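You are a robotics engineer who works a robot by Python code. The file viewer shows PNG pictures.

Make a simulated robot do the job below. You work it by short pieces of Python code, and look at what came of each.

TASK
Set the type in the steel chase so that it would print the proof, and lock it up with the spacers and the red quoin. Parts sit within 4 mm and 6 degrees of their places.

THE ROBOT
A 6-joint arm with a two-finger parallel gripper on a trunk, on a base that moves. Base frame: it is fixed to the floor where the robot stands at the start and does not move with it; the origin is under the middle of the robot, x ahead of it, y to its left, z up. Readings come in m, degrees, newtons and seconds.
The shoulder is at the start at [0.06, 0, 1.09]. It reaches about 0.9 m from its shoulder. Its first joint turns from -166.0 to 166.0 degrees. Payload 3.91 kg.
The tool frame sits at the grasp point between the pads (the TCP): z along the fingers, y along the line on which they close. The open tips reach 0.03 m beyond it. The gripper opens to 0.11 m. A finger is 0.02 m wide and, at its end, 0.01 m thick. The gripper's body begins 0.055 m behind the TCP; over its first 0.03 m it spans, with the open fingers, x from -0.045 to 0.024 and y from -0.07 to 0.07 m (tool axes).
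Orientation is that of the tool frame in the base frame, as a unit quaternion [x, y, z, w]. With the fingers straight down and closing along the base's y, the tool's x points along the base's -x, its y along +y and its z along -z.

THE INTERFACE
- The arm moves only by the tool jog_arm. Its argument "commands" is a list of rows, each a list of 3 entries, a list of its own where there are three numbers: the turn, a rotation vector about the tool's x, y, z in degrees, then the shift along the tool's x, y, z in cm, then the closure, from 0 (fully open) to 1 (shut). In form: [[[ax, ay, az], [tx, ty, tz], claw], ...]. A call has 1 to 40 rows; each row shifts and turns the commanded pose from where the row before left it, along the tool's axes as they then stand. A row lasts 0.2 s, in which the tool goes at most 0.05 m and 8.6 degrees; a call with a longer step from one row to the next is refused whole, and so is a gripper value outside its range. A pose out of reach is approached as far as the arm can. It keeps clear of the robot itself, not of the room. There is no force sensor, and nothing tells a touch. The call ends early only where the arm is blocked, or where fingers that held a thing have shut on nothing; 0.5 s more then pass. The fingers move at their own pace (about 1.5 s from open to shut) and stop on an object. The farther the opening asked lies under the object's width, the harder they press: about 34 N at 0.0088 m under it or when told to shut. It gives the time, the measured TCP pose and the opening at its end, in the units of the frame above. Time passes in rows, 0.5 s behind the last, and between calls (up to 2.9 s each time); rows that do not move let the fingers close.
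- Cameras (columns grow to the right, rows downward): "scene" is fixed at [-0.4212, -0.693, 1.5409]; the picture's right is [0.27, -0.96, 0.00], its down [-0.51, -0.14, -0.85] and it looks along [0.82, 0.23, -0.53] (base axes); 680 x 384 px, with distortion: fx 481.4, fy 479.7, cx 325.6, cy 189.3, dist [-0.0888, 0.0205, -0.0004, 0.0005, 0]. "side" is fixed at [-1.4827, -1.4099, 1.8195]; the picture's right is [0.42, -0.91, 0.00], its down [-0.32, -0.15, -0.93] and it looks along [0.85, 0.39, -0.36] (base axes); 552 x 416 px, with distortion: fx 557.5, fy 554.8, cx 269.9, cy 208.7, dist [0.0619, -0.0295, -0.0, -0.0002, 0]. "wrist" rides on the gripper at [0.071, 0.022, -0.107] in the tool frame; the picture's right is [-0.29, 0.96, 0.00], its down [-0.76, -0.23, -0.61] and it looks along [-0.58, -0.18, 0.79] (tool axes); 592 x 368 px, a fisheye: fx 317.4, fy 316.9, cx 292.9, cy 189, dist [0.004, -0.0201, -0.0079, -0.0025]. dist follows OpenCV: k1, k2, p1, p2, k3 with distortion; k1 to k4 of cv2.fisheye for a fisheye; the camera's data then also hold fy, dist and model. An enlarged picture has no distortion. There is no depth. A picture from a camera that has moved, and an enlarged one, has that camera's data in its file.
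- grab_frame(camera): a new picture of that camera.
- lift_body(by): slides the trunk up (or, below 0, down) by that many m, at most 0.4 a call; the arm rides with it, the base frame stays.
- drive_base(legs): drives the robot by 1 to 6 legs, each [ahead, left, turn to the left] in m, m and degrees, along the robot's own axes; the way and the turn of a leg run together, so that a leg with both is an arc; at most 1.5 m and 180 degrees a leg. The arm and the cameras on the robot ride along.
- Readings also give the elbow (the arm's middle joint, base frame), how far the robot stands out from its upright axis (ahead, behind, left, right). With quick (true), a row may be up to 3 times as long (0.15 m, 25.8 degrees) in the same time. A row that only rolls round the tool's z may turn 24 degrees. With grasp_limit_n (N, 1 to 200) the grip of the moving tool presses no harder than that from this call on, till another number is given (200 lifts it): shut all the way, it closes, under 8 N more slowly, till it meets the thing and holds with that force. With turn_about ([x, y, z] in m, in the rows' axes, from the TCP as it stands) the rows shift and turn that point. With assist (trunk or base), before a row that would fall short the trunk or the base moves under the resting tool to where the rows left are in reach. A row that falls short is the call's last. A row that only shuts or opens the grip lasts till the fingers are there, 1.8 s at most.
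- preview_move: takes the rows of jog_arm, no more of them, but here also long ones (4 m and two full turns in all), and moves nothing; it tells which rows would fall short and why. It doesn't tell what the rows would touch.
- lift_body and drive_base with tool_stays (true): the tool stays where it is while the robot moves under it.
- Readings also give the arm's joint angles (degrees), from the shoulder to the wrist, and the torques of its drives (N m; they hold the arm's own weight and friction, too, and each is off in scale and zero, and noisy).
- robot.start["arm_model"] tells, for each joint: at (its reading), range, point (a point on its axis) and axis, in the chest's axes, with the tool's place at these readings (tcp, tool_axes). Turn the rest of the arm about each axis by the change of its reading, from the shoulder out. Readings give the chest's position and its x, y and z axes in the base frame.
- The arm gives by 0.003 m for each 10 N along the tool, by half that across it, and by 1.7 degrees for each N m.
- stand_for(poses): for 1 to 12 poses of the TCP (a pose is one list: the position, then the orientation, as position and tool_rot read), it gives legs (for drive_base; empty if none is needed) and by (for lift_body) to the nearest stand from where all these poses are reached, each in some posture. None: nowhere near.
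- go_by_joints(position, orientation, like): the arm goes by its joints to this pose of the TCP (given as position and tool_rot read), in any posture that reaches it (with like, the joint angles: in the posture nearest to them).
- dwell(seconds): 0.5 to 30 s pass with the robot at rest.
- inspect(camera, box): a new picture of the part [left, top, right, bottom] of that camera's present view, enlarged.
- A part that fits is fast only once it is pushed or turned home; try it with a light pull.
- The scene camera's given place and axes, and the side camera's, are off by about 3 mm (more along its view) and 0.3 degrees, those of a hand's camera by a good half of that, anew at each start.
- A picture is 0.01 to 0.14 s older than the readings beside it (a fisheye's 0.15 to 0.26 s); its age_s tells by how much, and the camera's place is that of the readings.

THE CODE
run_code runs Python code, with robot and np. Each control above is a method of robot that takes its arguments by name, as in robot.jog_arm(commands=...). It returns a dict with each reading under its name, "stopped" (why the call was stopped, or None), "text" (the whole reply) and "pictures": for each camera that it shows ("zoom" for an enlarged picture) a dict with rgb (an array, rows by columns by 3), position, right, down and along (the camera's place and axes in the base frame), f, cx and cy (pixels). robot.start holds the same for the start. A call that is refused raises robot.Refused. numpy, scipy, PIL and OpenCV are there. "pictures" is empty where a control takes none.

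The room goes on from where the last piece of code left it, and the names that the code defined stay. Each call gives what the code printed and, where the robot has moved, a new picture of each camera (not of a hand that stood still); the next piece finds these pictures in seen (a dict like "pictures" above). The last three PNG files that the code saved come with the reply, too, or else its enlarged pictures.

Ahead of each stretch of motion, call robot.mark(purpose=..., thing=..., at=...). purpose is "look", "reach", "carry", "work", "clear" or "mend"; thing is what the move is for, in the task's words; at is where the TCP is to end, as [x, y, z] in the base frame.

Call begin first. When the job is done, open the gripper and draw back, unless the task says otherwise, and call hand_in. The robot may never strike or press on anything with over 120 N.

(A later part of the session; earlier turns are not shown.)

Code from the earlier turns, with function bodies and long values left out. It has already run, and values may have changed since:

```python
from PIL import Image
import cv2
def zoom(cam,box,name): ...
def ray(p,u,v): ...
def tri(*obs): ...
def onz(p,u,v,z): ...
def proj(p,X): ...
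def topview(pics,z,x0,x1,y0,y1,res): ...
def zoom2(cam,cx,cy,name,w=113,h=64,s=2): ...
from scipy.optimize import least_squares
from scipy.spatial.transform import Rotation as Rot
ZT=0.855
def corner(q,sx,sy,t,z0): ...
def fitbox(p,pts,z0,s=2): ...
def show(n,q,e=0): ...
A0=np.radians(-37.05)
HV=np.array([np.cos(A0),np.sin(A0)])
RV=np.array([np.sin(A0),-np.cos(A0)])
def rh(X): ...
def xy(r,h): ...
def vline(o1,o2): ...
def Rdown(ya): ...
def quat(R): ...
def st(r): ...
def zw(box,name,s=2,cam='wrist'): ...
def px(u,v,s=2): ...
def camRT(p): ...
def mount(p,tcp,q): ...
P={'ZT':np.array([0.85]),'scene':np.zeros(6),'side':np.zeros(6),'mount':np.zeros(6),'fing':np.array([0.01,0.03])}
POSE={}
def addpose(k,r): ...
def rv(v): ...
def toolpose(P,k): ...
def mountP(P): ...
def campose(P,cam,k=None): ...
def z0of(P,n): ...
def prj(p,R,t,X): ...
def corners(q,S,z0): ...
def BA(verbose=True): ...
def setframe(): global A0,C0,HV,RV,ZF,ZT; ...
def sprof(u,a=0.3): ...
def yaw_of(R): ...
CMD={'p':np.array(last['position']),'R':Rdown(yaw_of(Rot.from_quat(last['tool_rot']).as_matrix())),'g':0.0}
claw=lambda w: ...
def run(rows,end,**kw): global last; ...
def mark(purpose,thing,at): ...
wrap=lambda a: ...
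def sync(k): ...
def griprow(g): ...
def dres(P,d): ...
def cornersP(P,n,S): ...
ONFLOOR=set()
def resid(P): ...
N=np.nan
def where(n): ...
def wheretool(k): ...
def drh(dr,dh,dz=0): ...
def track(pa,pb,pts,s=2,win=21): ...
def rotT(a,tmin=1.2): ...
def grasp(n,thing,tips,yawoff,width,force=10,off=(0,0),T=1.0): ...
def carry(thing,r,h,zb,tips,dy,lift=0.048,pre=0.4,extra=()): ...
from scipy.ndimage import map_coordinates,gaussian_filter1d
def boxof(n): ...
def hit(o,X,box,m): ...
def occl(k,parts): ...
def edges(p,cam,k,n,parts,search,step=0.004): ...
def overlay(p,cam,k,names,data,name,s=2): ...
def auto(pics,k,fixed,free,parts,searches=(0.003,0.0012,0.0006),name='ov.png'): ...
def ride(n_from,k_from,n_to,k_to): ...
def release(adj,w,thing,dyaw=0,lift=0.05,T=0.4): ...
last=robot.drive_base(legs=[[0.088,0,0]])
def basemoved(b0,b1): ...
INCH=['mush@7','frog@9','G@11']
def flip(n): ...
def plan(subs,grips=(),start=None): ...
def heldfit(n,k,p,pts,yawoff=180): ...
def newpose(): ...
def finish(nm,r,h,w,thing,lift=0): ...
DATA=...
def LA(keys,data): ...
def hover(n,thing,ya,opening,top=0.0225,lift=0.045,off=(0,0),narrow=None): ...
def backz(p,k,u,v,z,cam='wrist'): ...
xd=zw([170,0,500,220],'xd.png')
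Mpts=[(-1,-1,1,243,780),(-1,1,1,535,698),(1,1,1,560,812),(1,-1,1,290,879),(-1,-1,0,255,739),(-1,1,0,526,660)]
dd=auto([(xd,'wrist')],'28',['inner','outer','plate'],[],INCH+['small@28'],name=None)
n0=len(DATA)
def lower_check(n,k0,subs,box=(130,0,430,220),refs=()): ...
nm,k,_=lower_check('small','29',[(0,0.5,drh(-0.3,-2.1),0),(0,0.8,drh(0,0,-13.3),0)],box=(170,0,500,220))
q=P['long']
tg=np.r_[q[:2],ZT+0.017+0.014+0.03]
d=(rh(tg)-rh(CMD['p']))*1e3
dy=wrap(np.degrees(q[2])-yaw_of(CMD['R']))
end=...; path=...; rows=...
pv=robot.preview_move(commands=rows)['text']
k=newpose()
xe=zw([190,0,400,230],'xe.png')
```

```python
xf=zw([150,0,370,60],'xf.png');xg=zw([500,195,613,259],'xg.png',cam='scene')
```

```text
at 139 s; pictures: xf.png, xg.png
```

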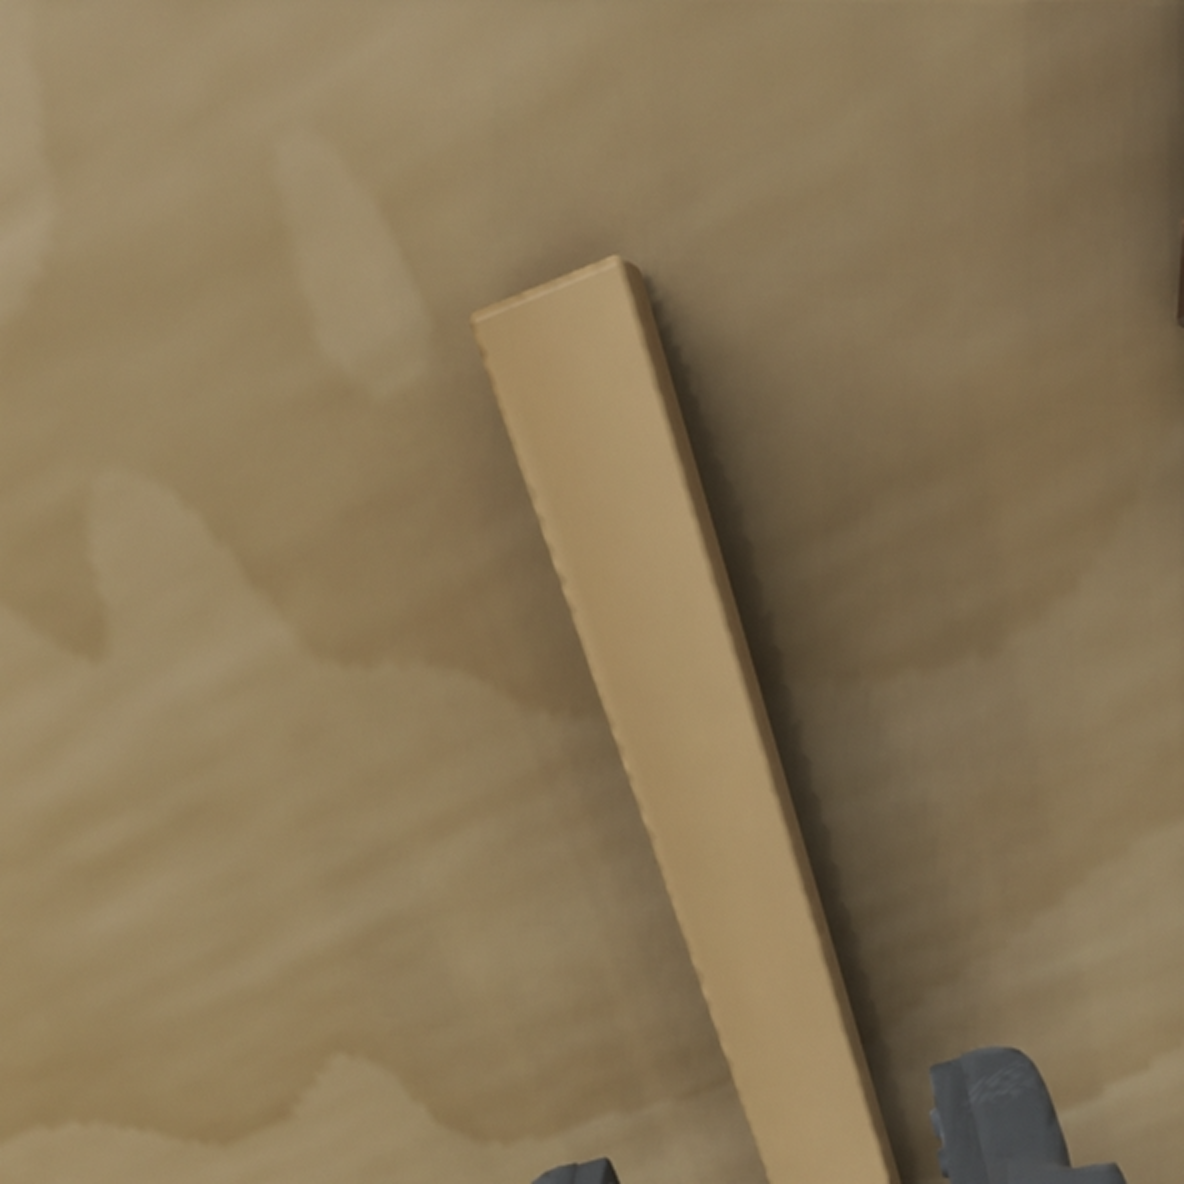

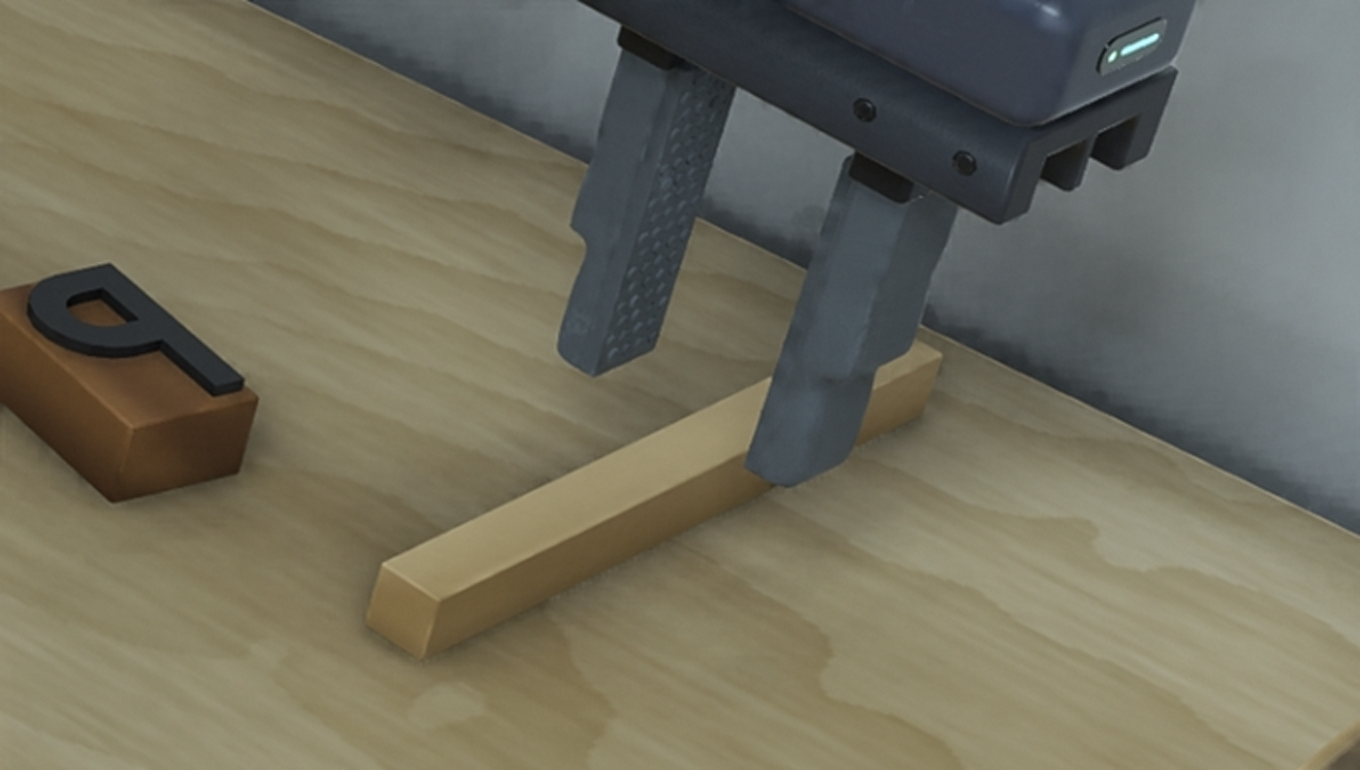

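```python
LA(['pose_31'],[(xf,'wrist','31','long',[(-1,-1,1,471,321),(-1,1,1,621,258)],2),(xe,'wrist','31','long',[(N,-1,1,299,2),(N,-1,1,695,1143),(N,1,0,477,2),(N,1,0,795,1122)],2),
(xg,'scene','31','fing',[(1,1,0,595,377),(-1,1,0,656,347),(1,-1,0,745,466)],2)])
sync('31')
grasp('long','long spacer',0.0078,0,0.0136)
addpose('31g',last);xh=zw([500,195,613,259],None,cam='scene');xi=zw([150,0,370,60],None)
fin=np.r_[xy(0,0.0065),ZF+0.0235+0.03]
mark('carry','long spacer',fin)
rows,end,_=plan([(0,1.0,drh(0,0,48),0),(0.3,0.9,drh(0,-70),0)]);run(rows,end);assert last['stopped'] is None
p0=np.array(last['position']);R0=Rot.from_quat(last['tool_rot']).as_matrix()
last=robot.drive_base(legs=[[-0.088,0,0]]);st(last)
CMD['p']=CMD['p']+np.array(last['position'])-p0;CMD['R']=Rdown(yaw_of(CMD['R'])+wrap(yaw_of(Rot.from_quat(last['tool_rot']).as_matrix())-yaw_of(R0)))
assert last['stopped'] is None and last['gripper_width']>0.012
tg=np.r_[xy(0,0.006),ZF+0.0265+0.0078+0.03];d=(rh(tg)-rh(CMD['p']))*1e3;dy=wrap(np.degrees(A0)-yaw_of(CMD['R']))
rows,end,path=plan([(0,1.5,drh(0,d[1]),0),(0.3,3.1,drh(d[0],0),dy),(3.0,0.6,drh(0,0,d[2]),0)])
pv=robot.preview_move(commands=rows)['text'];assert pv.startswith('every row'),pv
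assert all(p[1]<0.06 for p in path if p[0]<0.40)
run(rows,end);k=newpose();print(k)
xj=zw([110,0,430,90],'xj.png');xk=zw([260,150,373,214],'xk.png',cam='scene')
```

```text
rms 0.70 max 1.80; true-cmd [-2.0626 -1.3224 -1.3675] yaw -0.15557947114277226
t 142.3 stopped None open 13.4 pos [ 0.5815 -0.9742  0.8874] meas-cmd mm [-0.4 -0.2 -0.4] rot [-0.09  0.4  -0.14] q [17.1, 73.1, 0.0, 34.6, -0.3, 72.4, -10.6] tau [0.25, -25.22, 0.17, -6.71, 0.0, 0.09, 0.02] chest z 1.0905
t 144.0 stopped None open 13.4 pos [ 0.526  -0.9302  0.9357] meas-cmd mm [-0.1  1.5 -0.1] rot [-0.09  0.4  -0.14] q [19.2, 57.6, 0.0, 57.4, -0.3, 65.1, -12.7] tau [0.04, -22.69, -0.03, -6.1, -0.09, 0.08, 0.08] chest z 1.0905
{'stopped': None, 'clock': 145.2, 'position': [0.4557, -0.8774, 0.9357], 'tool_rot': [0.373, 0.928, -0.002, -0.004], 'gripper_width': 0.0134, 'joint angles': [19.2, 57.7, 0.0, 57.3, -0.3, 65.2, -12.6], 'joint torques': [0.37, -22.08, 0.05, -6.35, -0.06, 0.18, 0.07], 'robot x, y, heading': [0.0869, -0.3541, -37.6], 'chest position': [0.0882, -0.3538, 1.0901]}
t 150.2 stopped None open 13.4 pos [ 0.6438 -0.3437  0.9241] meas-cmd mm [ 2.1  0.4 -1.8] rot [ 0.    0.51 -0.38] q [-42.5, 49.2, 0.0, 76.4, 0.1, 54.8, 132.5] tau [0.51, -19.34, -0.07, -4.95, 0.01, 0.02, 0.0] chest z 1.0895
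32
at 150 s; pictures: scene, wrist, side, xj.png, xk.png
```

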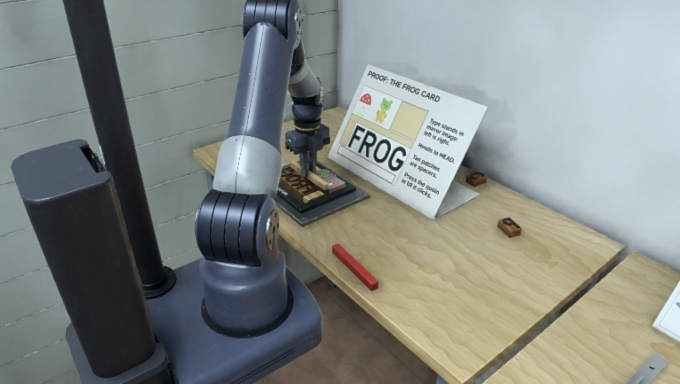

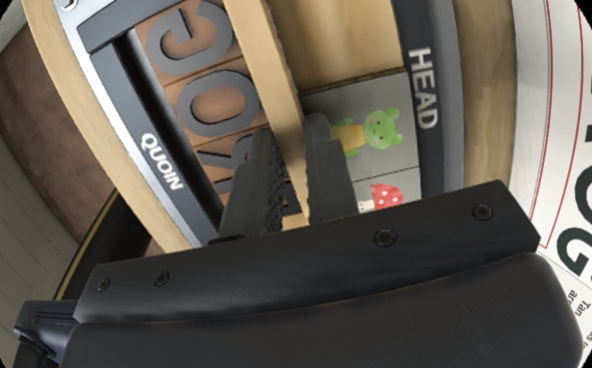

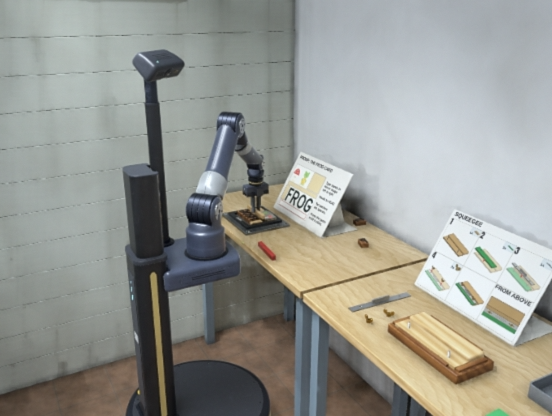

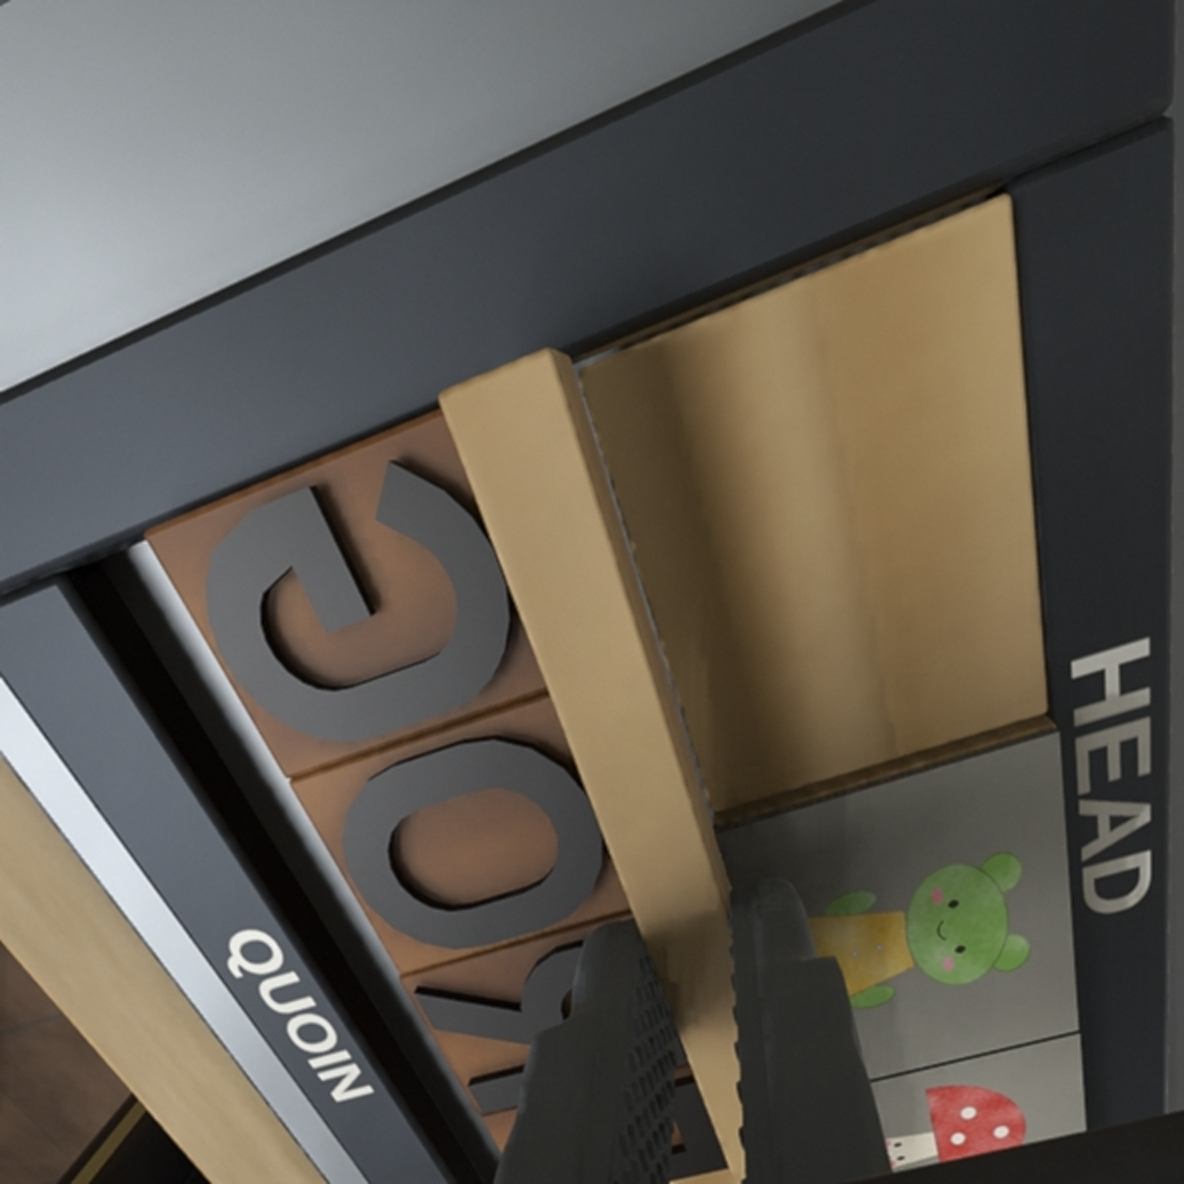

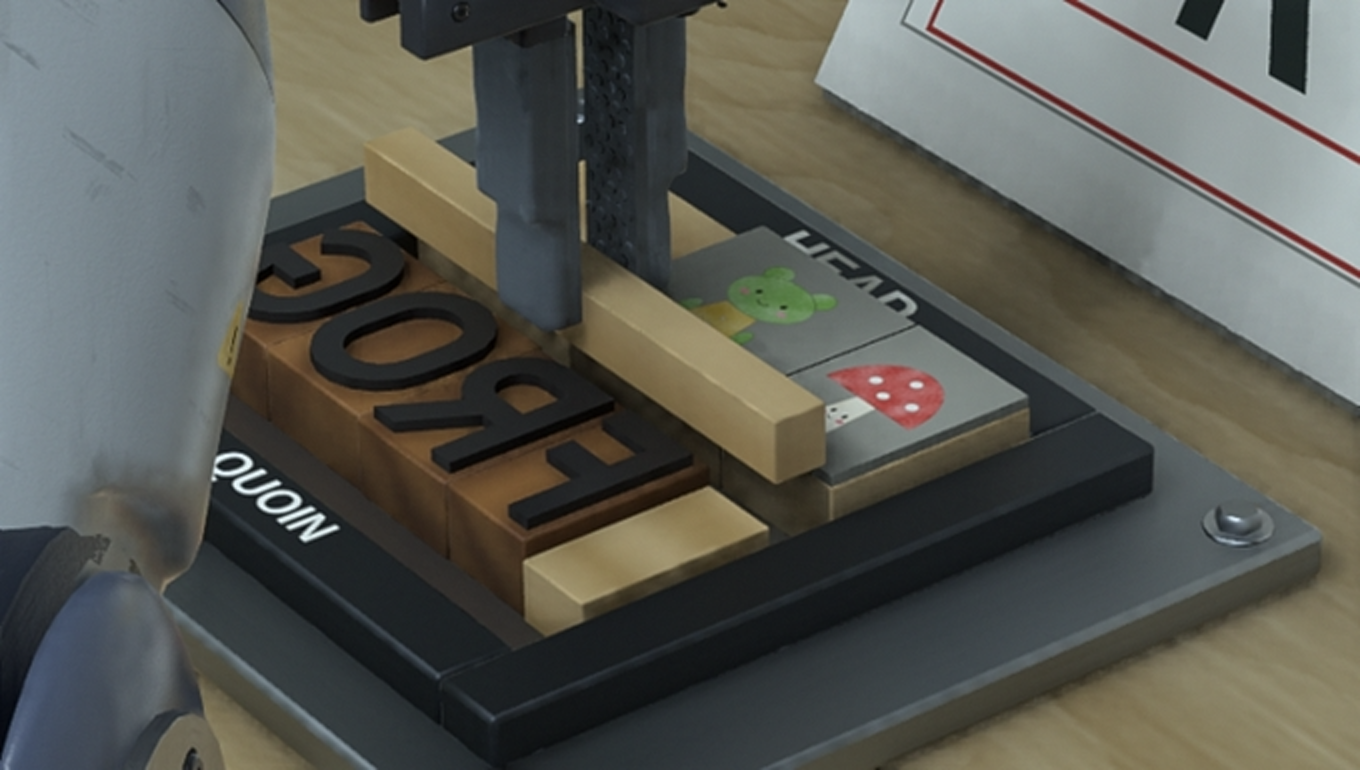

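```python
_cornersP=cornersP
def cornersP(P,n,S):
    X=_cornersP(P,n,S)
    if '@' in n and len(P[n])>4:X[:,2]+=np.array(S,float)[:,0]*P[n][4]
    return X
def stickfit(nm,data,freesize=False):
    b=nm.split('@')[0];q0=P[b].copy()
    def f(x):
        P[nm]=x[:5].copy()
        if freesize:P[b]=np.r_[q0[:3],x[5:]]
        return np.concatenate([dres(P,d) for d in data]+[(x[5:]-q0[3:])/0.0004])
    r=least_squares(f,np.r_[P[nm][:4],0,q0[3:]],x_scale='jac',loss='soft_l1',f_scale=2);f(r.x)
    print('res',np.round(r.fun,1));where(nm);print('right end higher by',P[nm][4]*2e3,'size',P[b][3:]*1e3)
P['long@32']=np.r_[xy(0,0.007),A0,ZF+0.025]
dd=auto([(xj,'wrist')],'32',['inner','outer','plate'],[],INCH+['long@32'],name=None)
n0=len(DATA)
LA(['pose_32','square@25','small@30'],dd+[(xj,'wrist','32','frog@c',[(-1,1,1,1058,731),(1,1,1,1080,1031)],2),(xj,'wrist','32','G@11',[(-1,-1,1,143,533),(1,-1,1,286,775)],2),
(xj,'wrist','32','square@25',[(-1,-1,1,578,369),(-1,1,1,1010,193),(1,1,1,1048,714)],2),
(xk,'scene','32','small@30',[(-1,-1,1,524,559),(-1,1,1,709,486),(1,1,1,768,527),(1,-1,1,582,604)],2)]);del DATA[n0:]
stickfit('long@32',[(xj,'wrist','32','long@32',[(-1,-1,1,438,394),(-1,1,1,549,347),(-1,1,0,570,356),(N,-1,1,634,913),(N,-1,1,728,1168),(N,1,0,729,885)],2),
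(xk,'scene','32','long@32',[(-1,-1,1,364,145),(-1,1,1,410,127),(1,1,1,825,403),(1,-1,1,776,422),(1,-1,0,776,484),(1,1,0,825,464),(-1,-1,0,365,200)],2)],True)
wheretool('32');print(rh(CMD['p'])*1e3)
def ext(n):
    X=_cornersP(P,n,[(1,1,0),(1,-1,0),(-1,-1,0),(-1,1,0)]);A=np.array([rh(x[:2]) for x in X])*1e3;print(n,'r %.1f..%.1f  h %.1f..%.1f'%(A[:,0].min(),A[:,0].max(),A[:,1].min(),A[:,1].max()))
for n in INCH+['long@32','inner']:ext(n)
print(np.degrees(Rot.from_matrix(toolpose(P,'32')[0]@CMD['R'].T).as_rotvec()))
```

```text
rms 0.75 max 5.93; rms 0.70 max 5.73; rms 0.69 max 5.91; {'inner': 37, 'outer': 66, 'plate': 27}
rms 1.78 max 16.70; res [-0.9 -0.7 -0.4  0.7 -2.  -3.3  1.4  0.  -0.1  0.   1.7  0.   8.  -0.6 10.8  0.4  1.4  0.2 -0.4  1.  -0.2 -0.4  1.3 -0.5  9.4  1.4 -5.1  0.2  0.4]
long@32 r,h [-1.9  9.3] yaw -0.44 bottom over floor 23.6
right end higher by 0.19639175800393133 size [156.7755  13.7138  15.2338]
tips r,h [-1.1 10.4] over floor 35.8 yaw -0.27
[ -0.      6.    925.905]
mush@b r 41.0..80.8  h 14.2..69.8
frog@c r -16.9..40.7  h 14.0..69.5
G@11 r -80.3..-44.9  h -50.3..-1.0
O@b r -44.2..-7.1  h -50.1..-0.8
R@17 r -6.6..28.2  h -50.9..-1.3
F@21 r 28.7..57.5  h -50.9..-1.3
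square@25 r -78.7..-16.9  h 16.9..72.3
small@30 r 57.1..78.6  h -51.3..-1.8
long@32 r -80.4..76.5  h 1.8..16.7
inner r -80.6..80.6  h -69.7..69.8
[ 0.3082  1.6638 -0.2637]
at 150 s; pictures: none, as the robot has not moved
```

```python
P['long'][3:]=[0.1588,0.0136,0.0151];P['pose_32'][:]=0;P['square@25']=np.r_[xy(-0.0487,0.0419),A0,ZF]
man=[(xj,'wrist','32','outer',[(-1,N,1,0,392),(-1,N,1,841,2),(N,-1,1,0,676),(N,-1,1,368,1182),(N,1,1,1173,60),(N,1,1,1174,1100)],2),
(xj,'wrist','32','frog@c',[(-1,1,1,1058,731),(1,1,1,1080,1031)],2),(xj,'wrist','32','G@11',[(-1,-1,1,143,533),(1,-1,1,286,775)],2),(xj,'wrist','32','R@17',[(-1,-1,1,398,977)],2),
(xj,'wrist','32','square@25',[(-1,-1,1,578,369),(-1,1,1,1010,193),(1,1,1,1048,714)],2),
(xk,'scene','32','fing',[(1,-1,0,582,321)],2)]
n0=len(DATA);LA(['pose_32','square@25'],man);del DATA[n0:]
for d in man:print(d[3],np.round(dres(P,d),1))
print(P['pose_32']*1e3,{k:v for k,v in xj.items() if k in('f','cx','cy','age_s')})
LD=[(xj,'wrist','32','long@32',[(-1,-1,1,438,394),(-1,1,1,549,347),(-1,1,0,570,356),(N,-1,1,634,913),(N,-1,1,728,1168),(N,1,0,729,885)],2),
(xk,'scene','32','long@32',[(-1,-1,1,364,145),(-1,1,1,410,127),(1,1,1,825,403),(1,-1,1,776,422),(1,-1,0,776,484),(1,1,0,825,464),(-1,-1,0,365,200)],2)]
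stickfit('long@32',LD,True);wheretool('32')
for n in ['square@25','long@32']:ext(n)
overlay(xj,'wrist','32',['inner','outer','plate']+INCH+['long@32'],dd,'ov.png')
```

```text
rms 5.54 max 28.48; outer [ 0.7  0.   0.1  0.   0.3  0.   1.2  0.  -0.4  0.   3.1  0. ]
frog@c [ 2.8  0.   0.6 -0. ]
G@11 [-1.5 -0.8 -1.4  2. ]
R@17 [ 0.4 -1.3]
square@25 [ 1.   0.1 -0.2  0.2 -0.8 -0.9]
fing [-28.5 -20.1]
[ 4.9678  1.1132 -1.5769 -0.0419 -0.3404  0.5637] {'f': 452.6, 'cx': 349.2, 'cy': 549.9, 'age_s': 0.214}
res [-0.9  0.1  0.2  0.6 -2.  -1.6  0.8  0.  -1.1  0.   0.5  0.   1.1 -0.8  3.2  0.3  0.5  0.1 -0.7  0.7 -0.5 -0.5  0.4 -0.4  2.5  1.3  0.2 -0.2  0.3]
long@32 r,h [-0.7  7.1] yaw -0.28 bottom over floor 25.0
right end higher by 1.1605087142529438 size [158.8924  13.5206  15.2386]
tips r,h [-1.3  7.3] over floor 33.1 yaw -0.47
square@25 r -78.9..-17.2  h 14.1..69.4
long@32 r -80.2..78.8  h -0.0..14.3
at 150 s; pictures: ov.png
```

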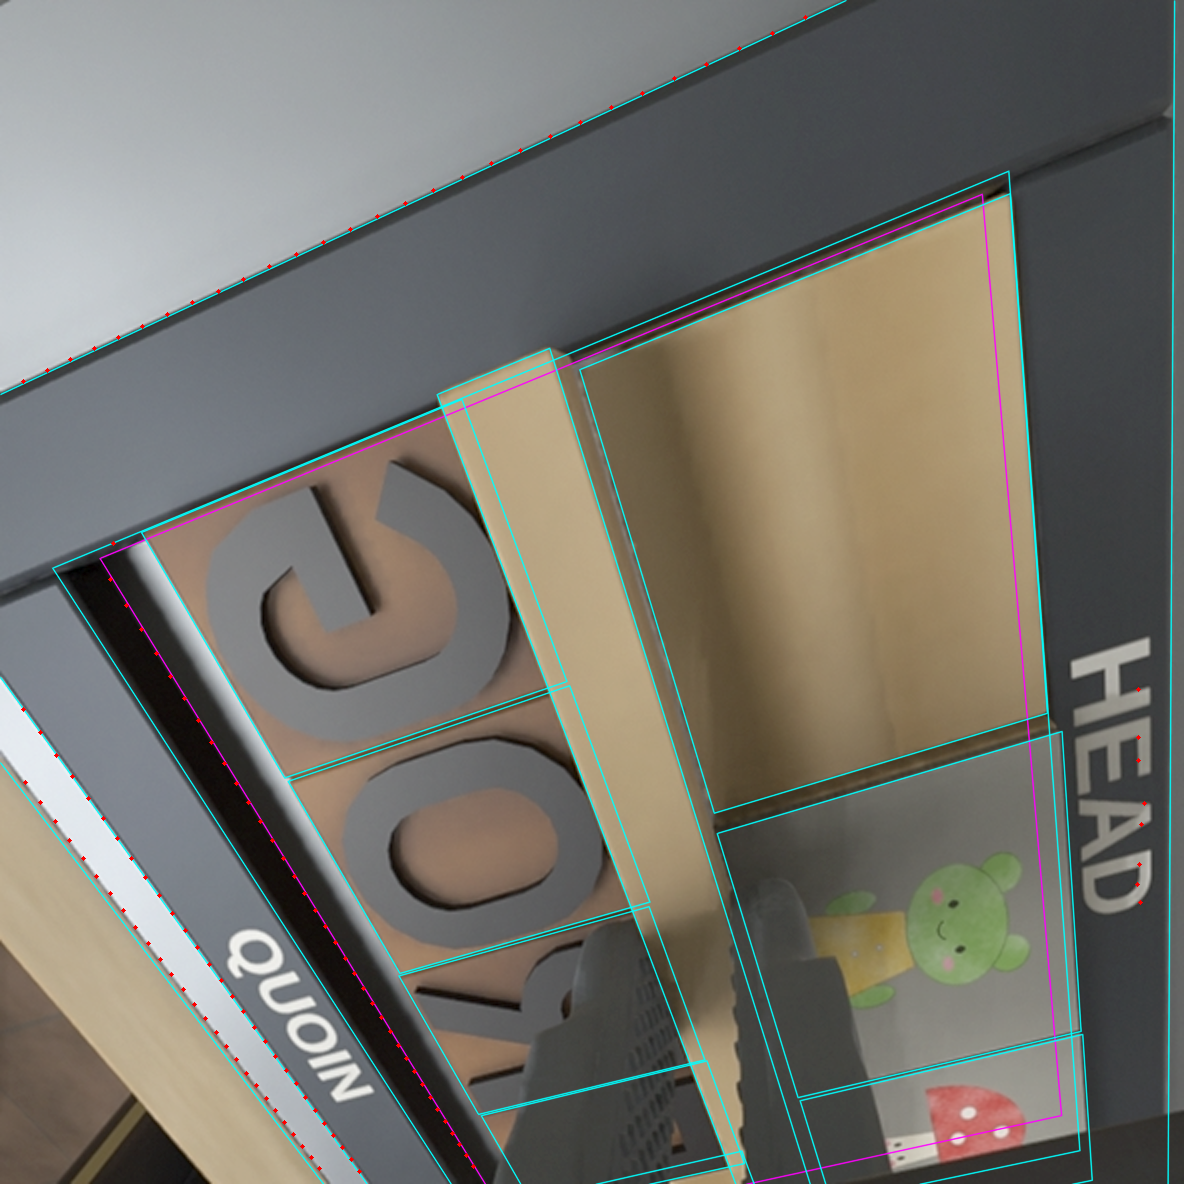

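```python
man[-1]=(xk,'scene','32','fing',[(-1,-1,0,582,321)],2)
n0=len(DATA);LA(['pose_32','square@25'],man);del DATA[n0:]
P['long'][3:]=[0.1588,0.0136,0.0151];stickfit('long@32',LD,True);wheretool('32')
c=rh(P['long@32'][:2])*1e3
assert abs(c[0]+0.7)<0.7 and abs(c[1]-7.1)<0.7
rows,end,_=plan([(0,0.4,drh(-c[0],5.6-c[1]),-np.degrees(P['long@32'][2]-A0)),(0.2,0.6,drh(0,0,-4.0),0)])
run(rows,end);k=newpose();print(k)
xl=zw([110,0,430,90],'xl.png');xm=zw([260,150,373,214],'xm.png',cam='scene')
```

```text
rms 0.98 max 3.43; res [-0.7  0.2  0.3  0.7 -2.1 -1.6  0.6  0.  -1.3  0.   0.5  0.   0.6 -0.9  2.8  0.2  0.5  0.1 -0.8  0.7 -0.6 -0.5  0.4 -0.4  2.1  1.2  0.5 -0.2  0.4]
long@32 r,h [-0.8  7.1] yaw -0.27 bottom over floor 25.0
right end higher by 1.199303509412937 size [159.0191  13.5197  15.2462]
tips r,h [-1.4  7.2] over floor 33.2 yaw -0.45
t 151.2 stopped None open 13.4 pos [ 0.6409 -0.3437  0.9233] meas-cmd mm [0.8 0.1 1.4] rot [ 0.05  0.41 -0.13] q [-42.5, 49.2, 0.0, 76.9, 0.1, 54.3, 132.1] tau [0.08, -15.68, 0.01, -4.48, 0.06, -0.31, 0.02] chest z 1.0896
33
at 151 s; pictures: scene, wrist, side, xl.png, xm.png
```

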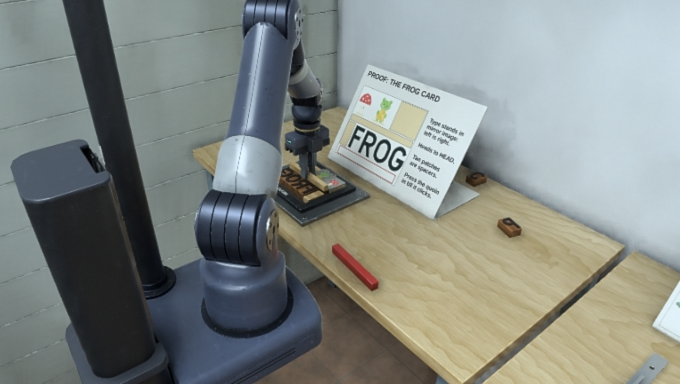

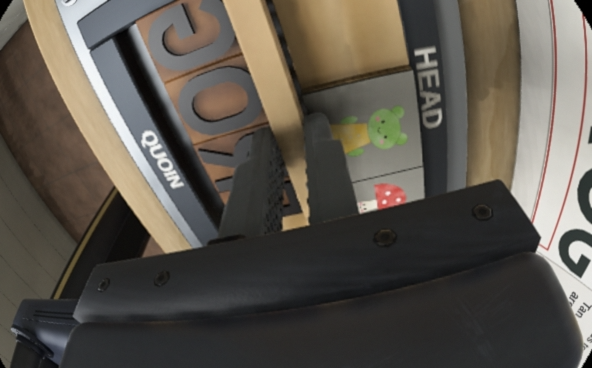

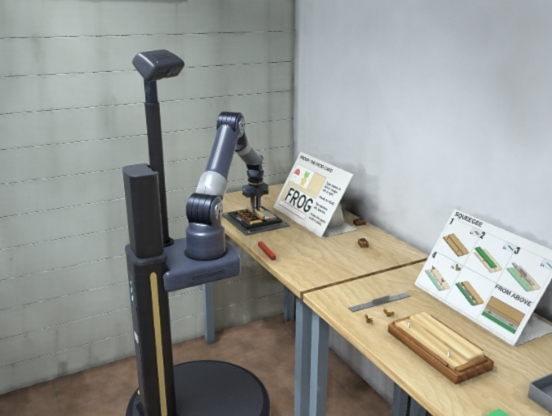

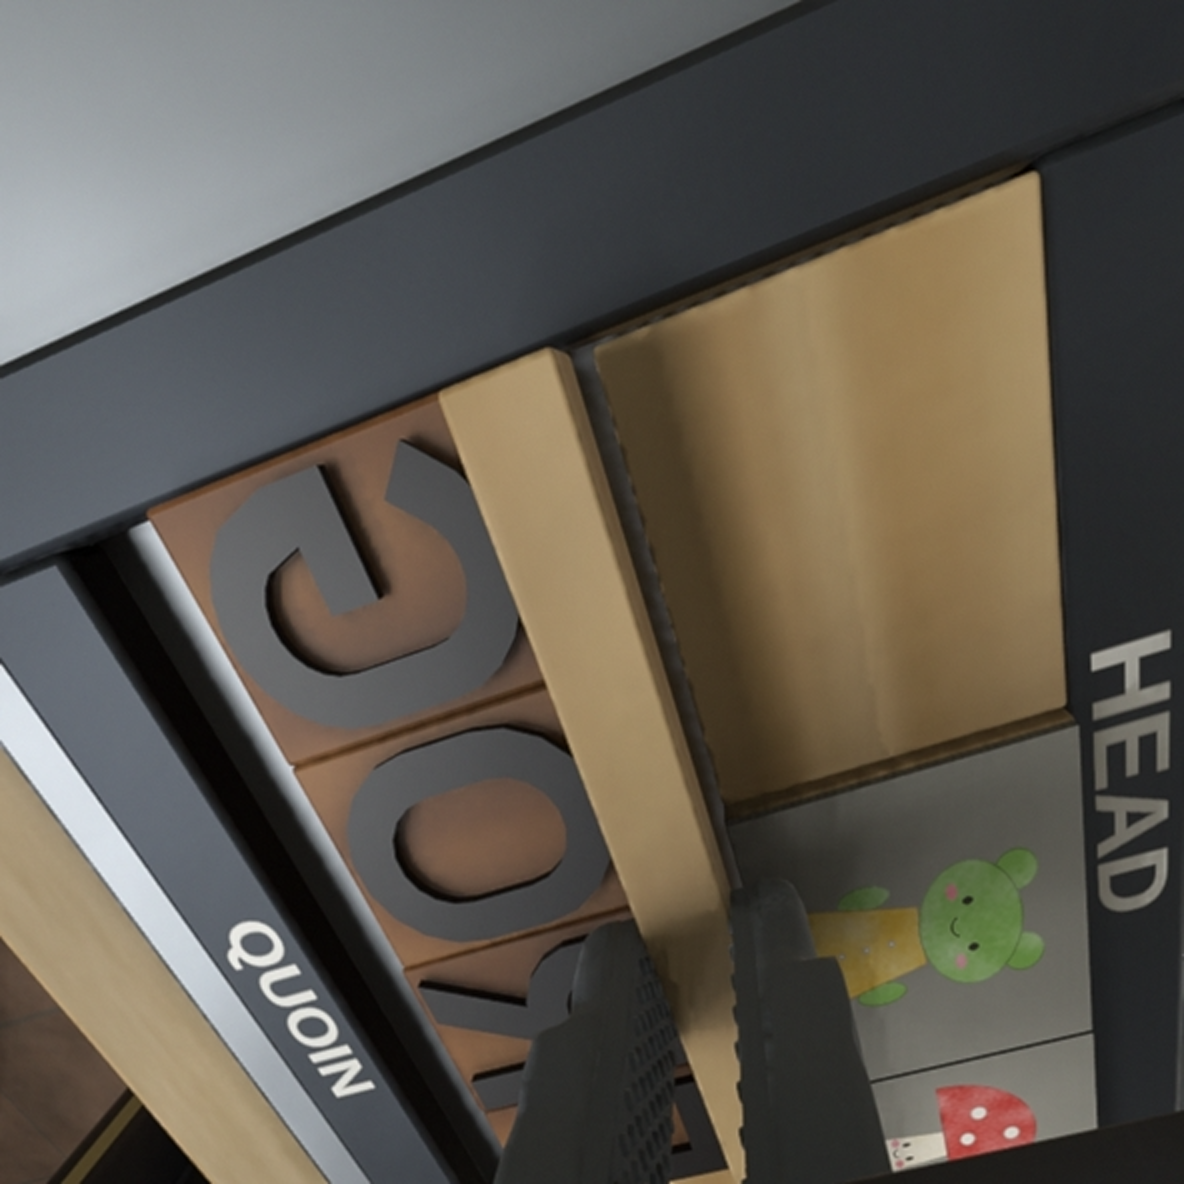

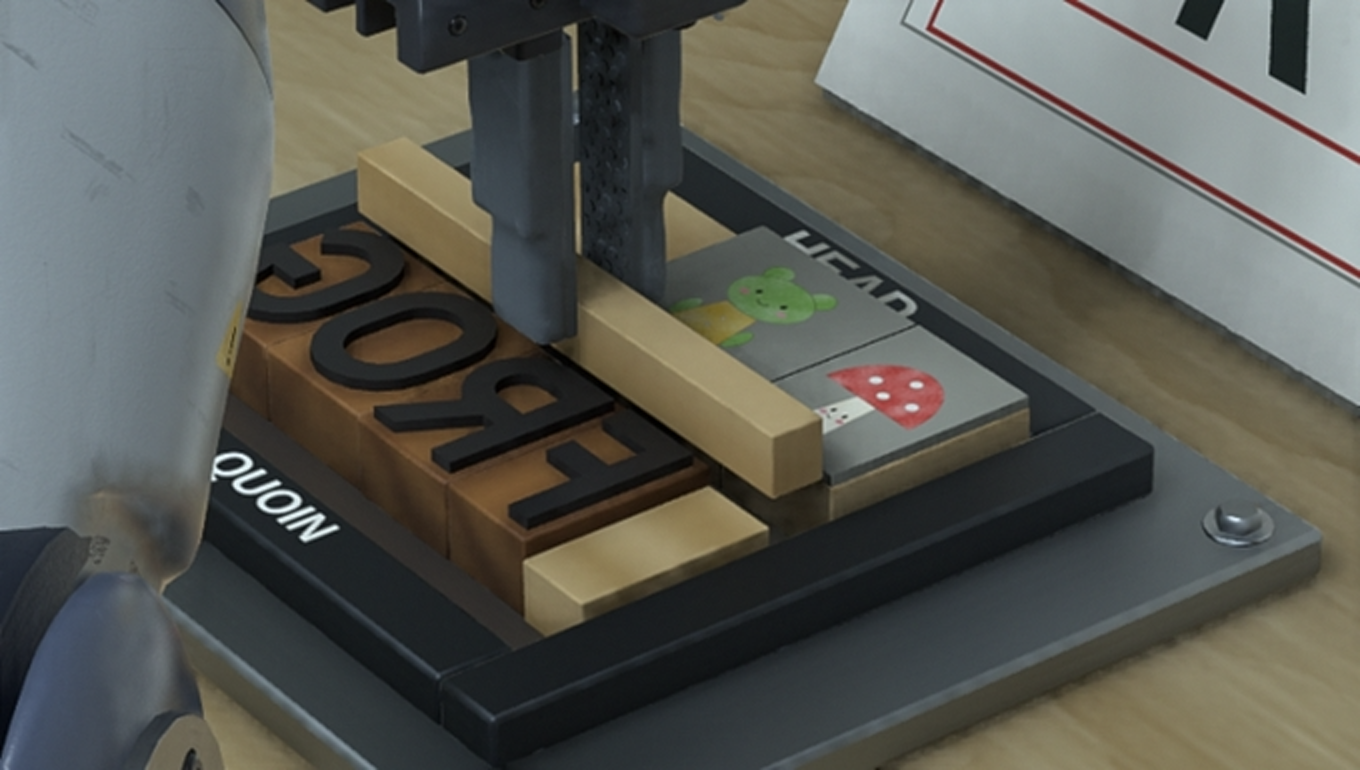

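```python
man=[(xl,'wrist','33','outer',[(-1,N,1,0,366),(-1,N,1,799,2),(N,-1,1,0,662),(N,-1,1,371,1182)],2),
(xl,'wrist','33','frog@c',[(-1,1,1,1077,725),(1,1,1,1094,1030)],2),(xl,'wrist','33','G@11',[(-1,-1,1,146,513),(1,-1,1,292,765)],2),(xl,'wrist','33','R@17',[(-1,-1,1,403,971)],2),
(xl,'wrist','33','square@25',[(-1,-1,1,593,349),(-1,1,1,1038,169),(1,1,1,1065,708)],2),
(xm,'scene','33','fing',[(-1,-1,0,577,336)],2)]
n0=len(DATA);LA(['pose_33'],man);del DATA[n0:]
P['long@33']=P['long@32'].copy()
stickfit('long@33',[(xl,'wrist','33','long@33',LD[0][4],2),
(xm,'scene','33','long@33',[(-1,-1,1,358,156),(-1,1,1,406,137),(1,1,1,821,417),(1,-1,1,773,436),(1,-1,0,773,499),(1,1,0,822,478),(-1,-1,0,359,212)],2)])
wheretool('33');ext('long@33');print(rh(CMD['p'])*1e3)
```

```text
rms 1.14 max 3.26; res [-0.5  0.1  0.9  0.8 -1.5 -1.5  0.7  0.  -1.1  0.   0.7  0.   0.3 -0.9  0.5  0.9  1.1  0.2 -0.8  1.1 -0.6 -1.   0.2 -0.3  1.8  0.3  0.   0.   0. ]
long@33 r,h [0.6 4.8] yaw 0.05 bottom over floor 23.2
right end higher by 0.336300823098395 size [159.0191  13.5197  15.2462]
tips r,h [-0.1  4.9] over floor 31.5 yaw -0.01
long@33 r -78.9..80.1  h -2.1..11.6
[  0.7531   4.532  921.905 ]
at 151 s; pictures: none, as the robot has not moved
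```

```python
def trackd(d,p,k,nm=None,win=15):
    pts=[q[3:] for q in d[4]];dv=track(d[0],p,pts,win=win)
    return (p,d[1],k,nm or d[3],[(*q[:3],q[3]+v[0],q[4]+v[1]) for q,v in zip(d[4],dv)],2)
REF={'man':man,'k':'33','nm':'long@33'}
def stickcheck(b='long'):
    k=newpose();p=zw([110,0,430,90],None);s=zw([260,150,373,214],'sc.png',cam='scene');nm=b+'@'+k
    m=[trackd(d,p,k) for d in REF['man'] if d[1]=='wrist' and '@' in d[3]]
    P['pose_'+k][3:]=0;n0=len(DATA);LA(['pose_'+k],m);del DATA[n0:]
    ride(REF['nm'],REF['k'],nm,k)
    e=edges(p,'wrist',k,'outer',INCH+[nm],0.0012,step=0.02)
    LA(['pose_'+k],m+[e]);del DATA[n0:]
    ride(REF['nm'],REF['k'],nm,k);where(nm);ext(nm);wheretool(k);print('cmd',rh(CMD['p'])*1e3)
    overlay(s,'scene',k,[nm],[],'sc.png')
    return nm,k,p,s
rows,end,_=plan([(0,0.4,drh(0,0,2.6),0),(0.2,0.4,drh(-0.4,1.8),0)]);run(rows,end)
nm,k,p_,s_=stickcheck()
```

```text
t 152.1 stopped None open 13.4 pos [ 0.6427 -0.3438  0.9238] meas-cmd mm [ 1.   0.8 -0.7] rot [ 0.1   0.56 -0.13] q [-42.5, 49.4, 0.0, 76.5, 0.2, 54.6, 131.9] tau [1.14, -18.76, 0.16, -4.87, -0.01, -0.16, -0.01] chest z 1.0895
rms 1.27 max 2.74; rms 0.96 max 3.03; long@34 r,h [-0.3  5.5] yaw 0.09 bottom over floor 23.0
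long@34 r -79.9..79.2  h -1.3..12.4
tips r,h [-1.   5.7] over floor 31.3 yaw 0.03
cmd [  0.3531   6.332  924.505 ]
at 152 s; pictures: scene, wrist, side, sc.png
```

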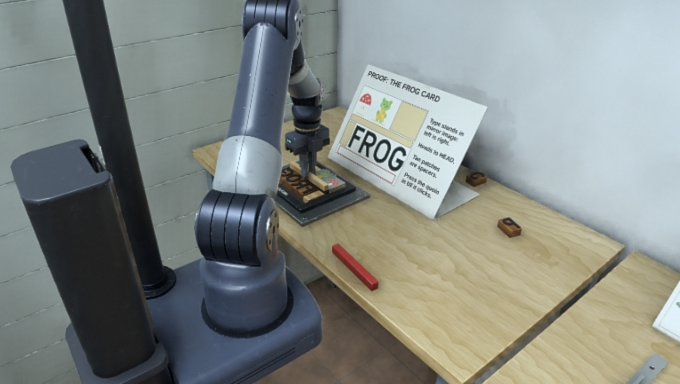

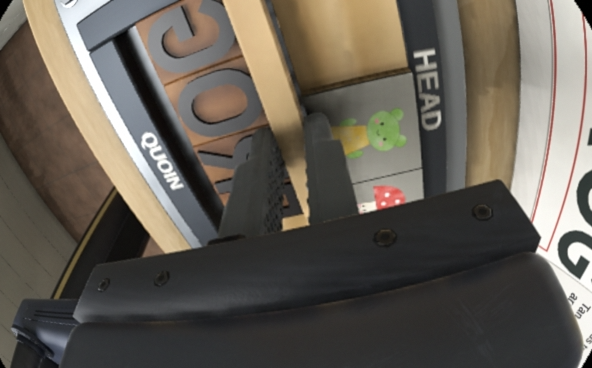

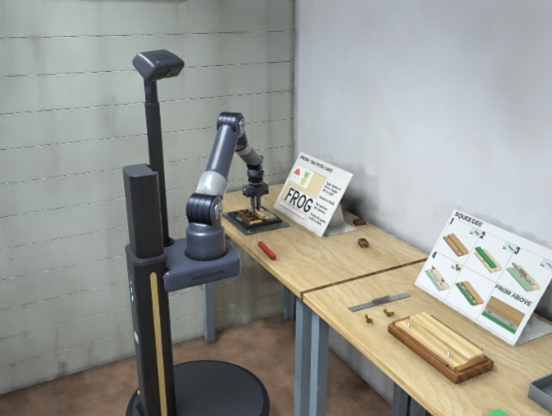

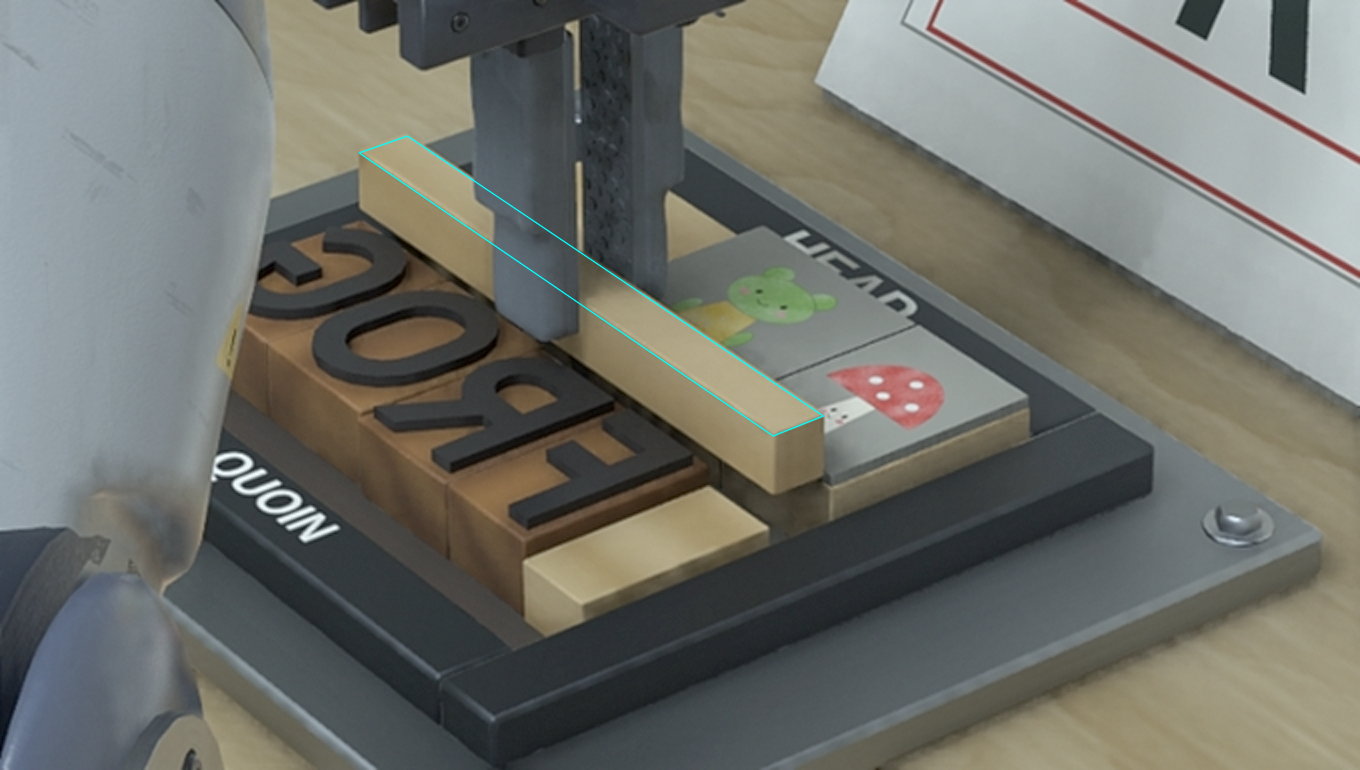

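```python
def shiftfit(pa,pb,n,z=0.0225,frac=0.7,cy=-0.15):
    # rigid in-plane shift of a block's top face between two scene pictures
    Rc,tc=campose(P,'scene');q=np.r_[P[n][:3],P[n.split('@')[0]][3:]]
    S=np.array([(a,b,0) for a in np.linspace(-.9,.9,40) for b in np.linspace(-.95,frac,50)])
    def samp(p,q):
        uv=prj(p,Rc,tc,corners(q,S,ZF+z));g=cv2.GaussianBlur(p['rgb'].astype(float),(0,0),0.8);g=(g[...,0]-g[...,2])/(g.sum(2)+30)
        return map_coordinates(g,[uv[:,1],uv[:,0]],order=1)
    a=samp(pa,q)
    def f(x):
        q2=q.copy();q2[:2]+=x[0]*RV/1e3+x[1]*HV/1e3;q2[2]+=np.radians(x[2]);b=samp(pb,q2);return (b-b.mean())/b.std()-(a-a.mean())/a.std()
    return least_squares(f,[0.01,0.01,0.01],diff_step=None,jac='3-point',method='trf').x
for n in ['G@11','O@b','R@17','F@21']:print(n,shiftfit(xk,xm,n),shiftfit(xk,s_,n))
Image.fromarray(cv2.resize(p_['rgb'],None,fx=2,fy=2,interpolation=cv2.INTER_CUBIC)).save('p_.png')
```

```text
G@11 [ 0.0404 -0.0443 -0.2376] [-0.8053  0.9387 -0.9857]
O@b [ 0.0543 -0.0175 -0.2254] [-0.6959  1.1418 -2.9366]
R@17 [ 0.0603 -0.0248 -0.0423] [-0.0336  0.0278 -0.0033]
F@21 [ 0.0894  0.0108 -0.0381] [-0.0613  0.0341  0.109 ]
at 152 s; pictures: p_.png
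```

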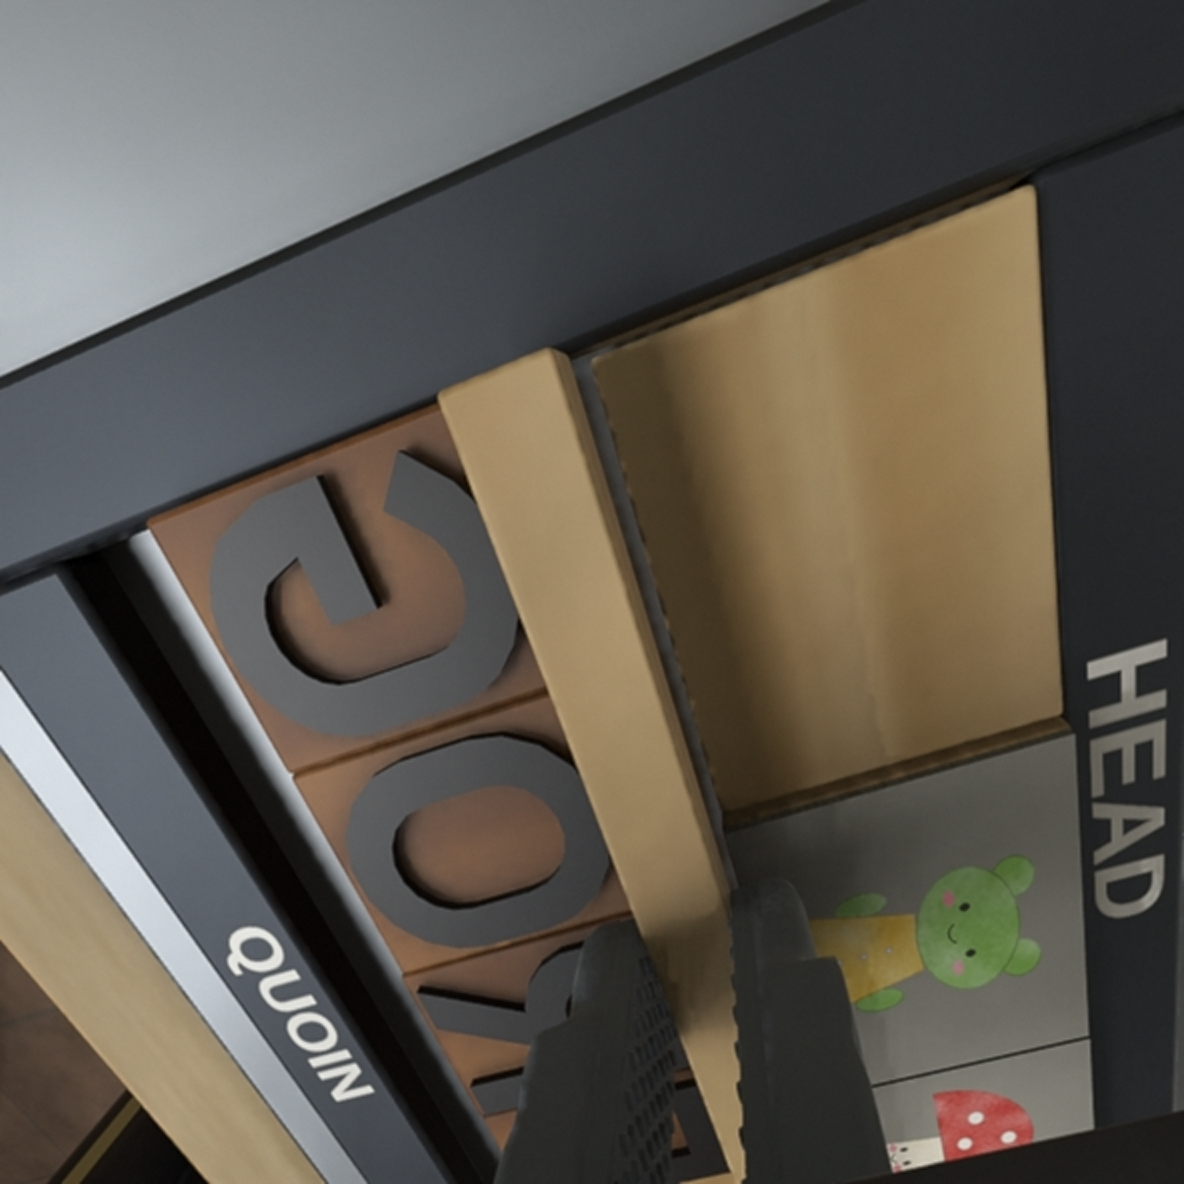

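```python
last=robot.dwell(seconds=0.5);st(last)
nm,k,p_,s_=stickcheck()
for n in ['G@11','O@b','R@17','F@21']:print(n,shiftfit(xk,s_,n))
```

```text
{'stopped': None, 'clock': 152.6, 'position': [0.6427, -0.3439, 0.9238], 'tool_rot': [0.895, 0.446, -0.004, -0.003], 'gripper_width': 0.0134, 'joint angles': [-42.4, 49.4, 0.0, 76.6, 0.2, 54.5, 131.9], 'joint torques': [0.98, -18.61, 0.11, -4.7, -0.12, 0.03, 0.07], 'robot x, y, heading': [0.0868, -0.354, -37.6], 'chest position': [0.088, -0.3514, 1.0895]}
rms 1.65 max 5.10; rms 1.22 max 4.82; long@35 r,h [-0.4  6.4] yaw 0.06 bottom over floor 22.9
long@35 r -79.9..79.1  h -0.4..13.3
tips r,h [-1.1  6.6] over floor 31.2 yaw -0.0
cmd [  0.3531   6.332  924.505 ]
G@11 [-0.0254  0.134  -0.124 ]
O@b [-1.0687  1.792  -4.3279]
R@17 [-0.0298  0.0309 -0.0432]
F@21 [-0.027   0.0313  0.1166]
at 153 s; pictures: scene, wrist, side, sc.png
```

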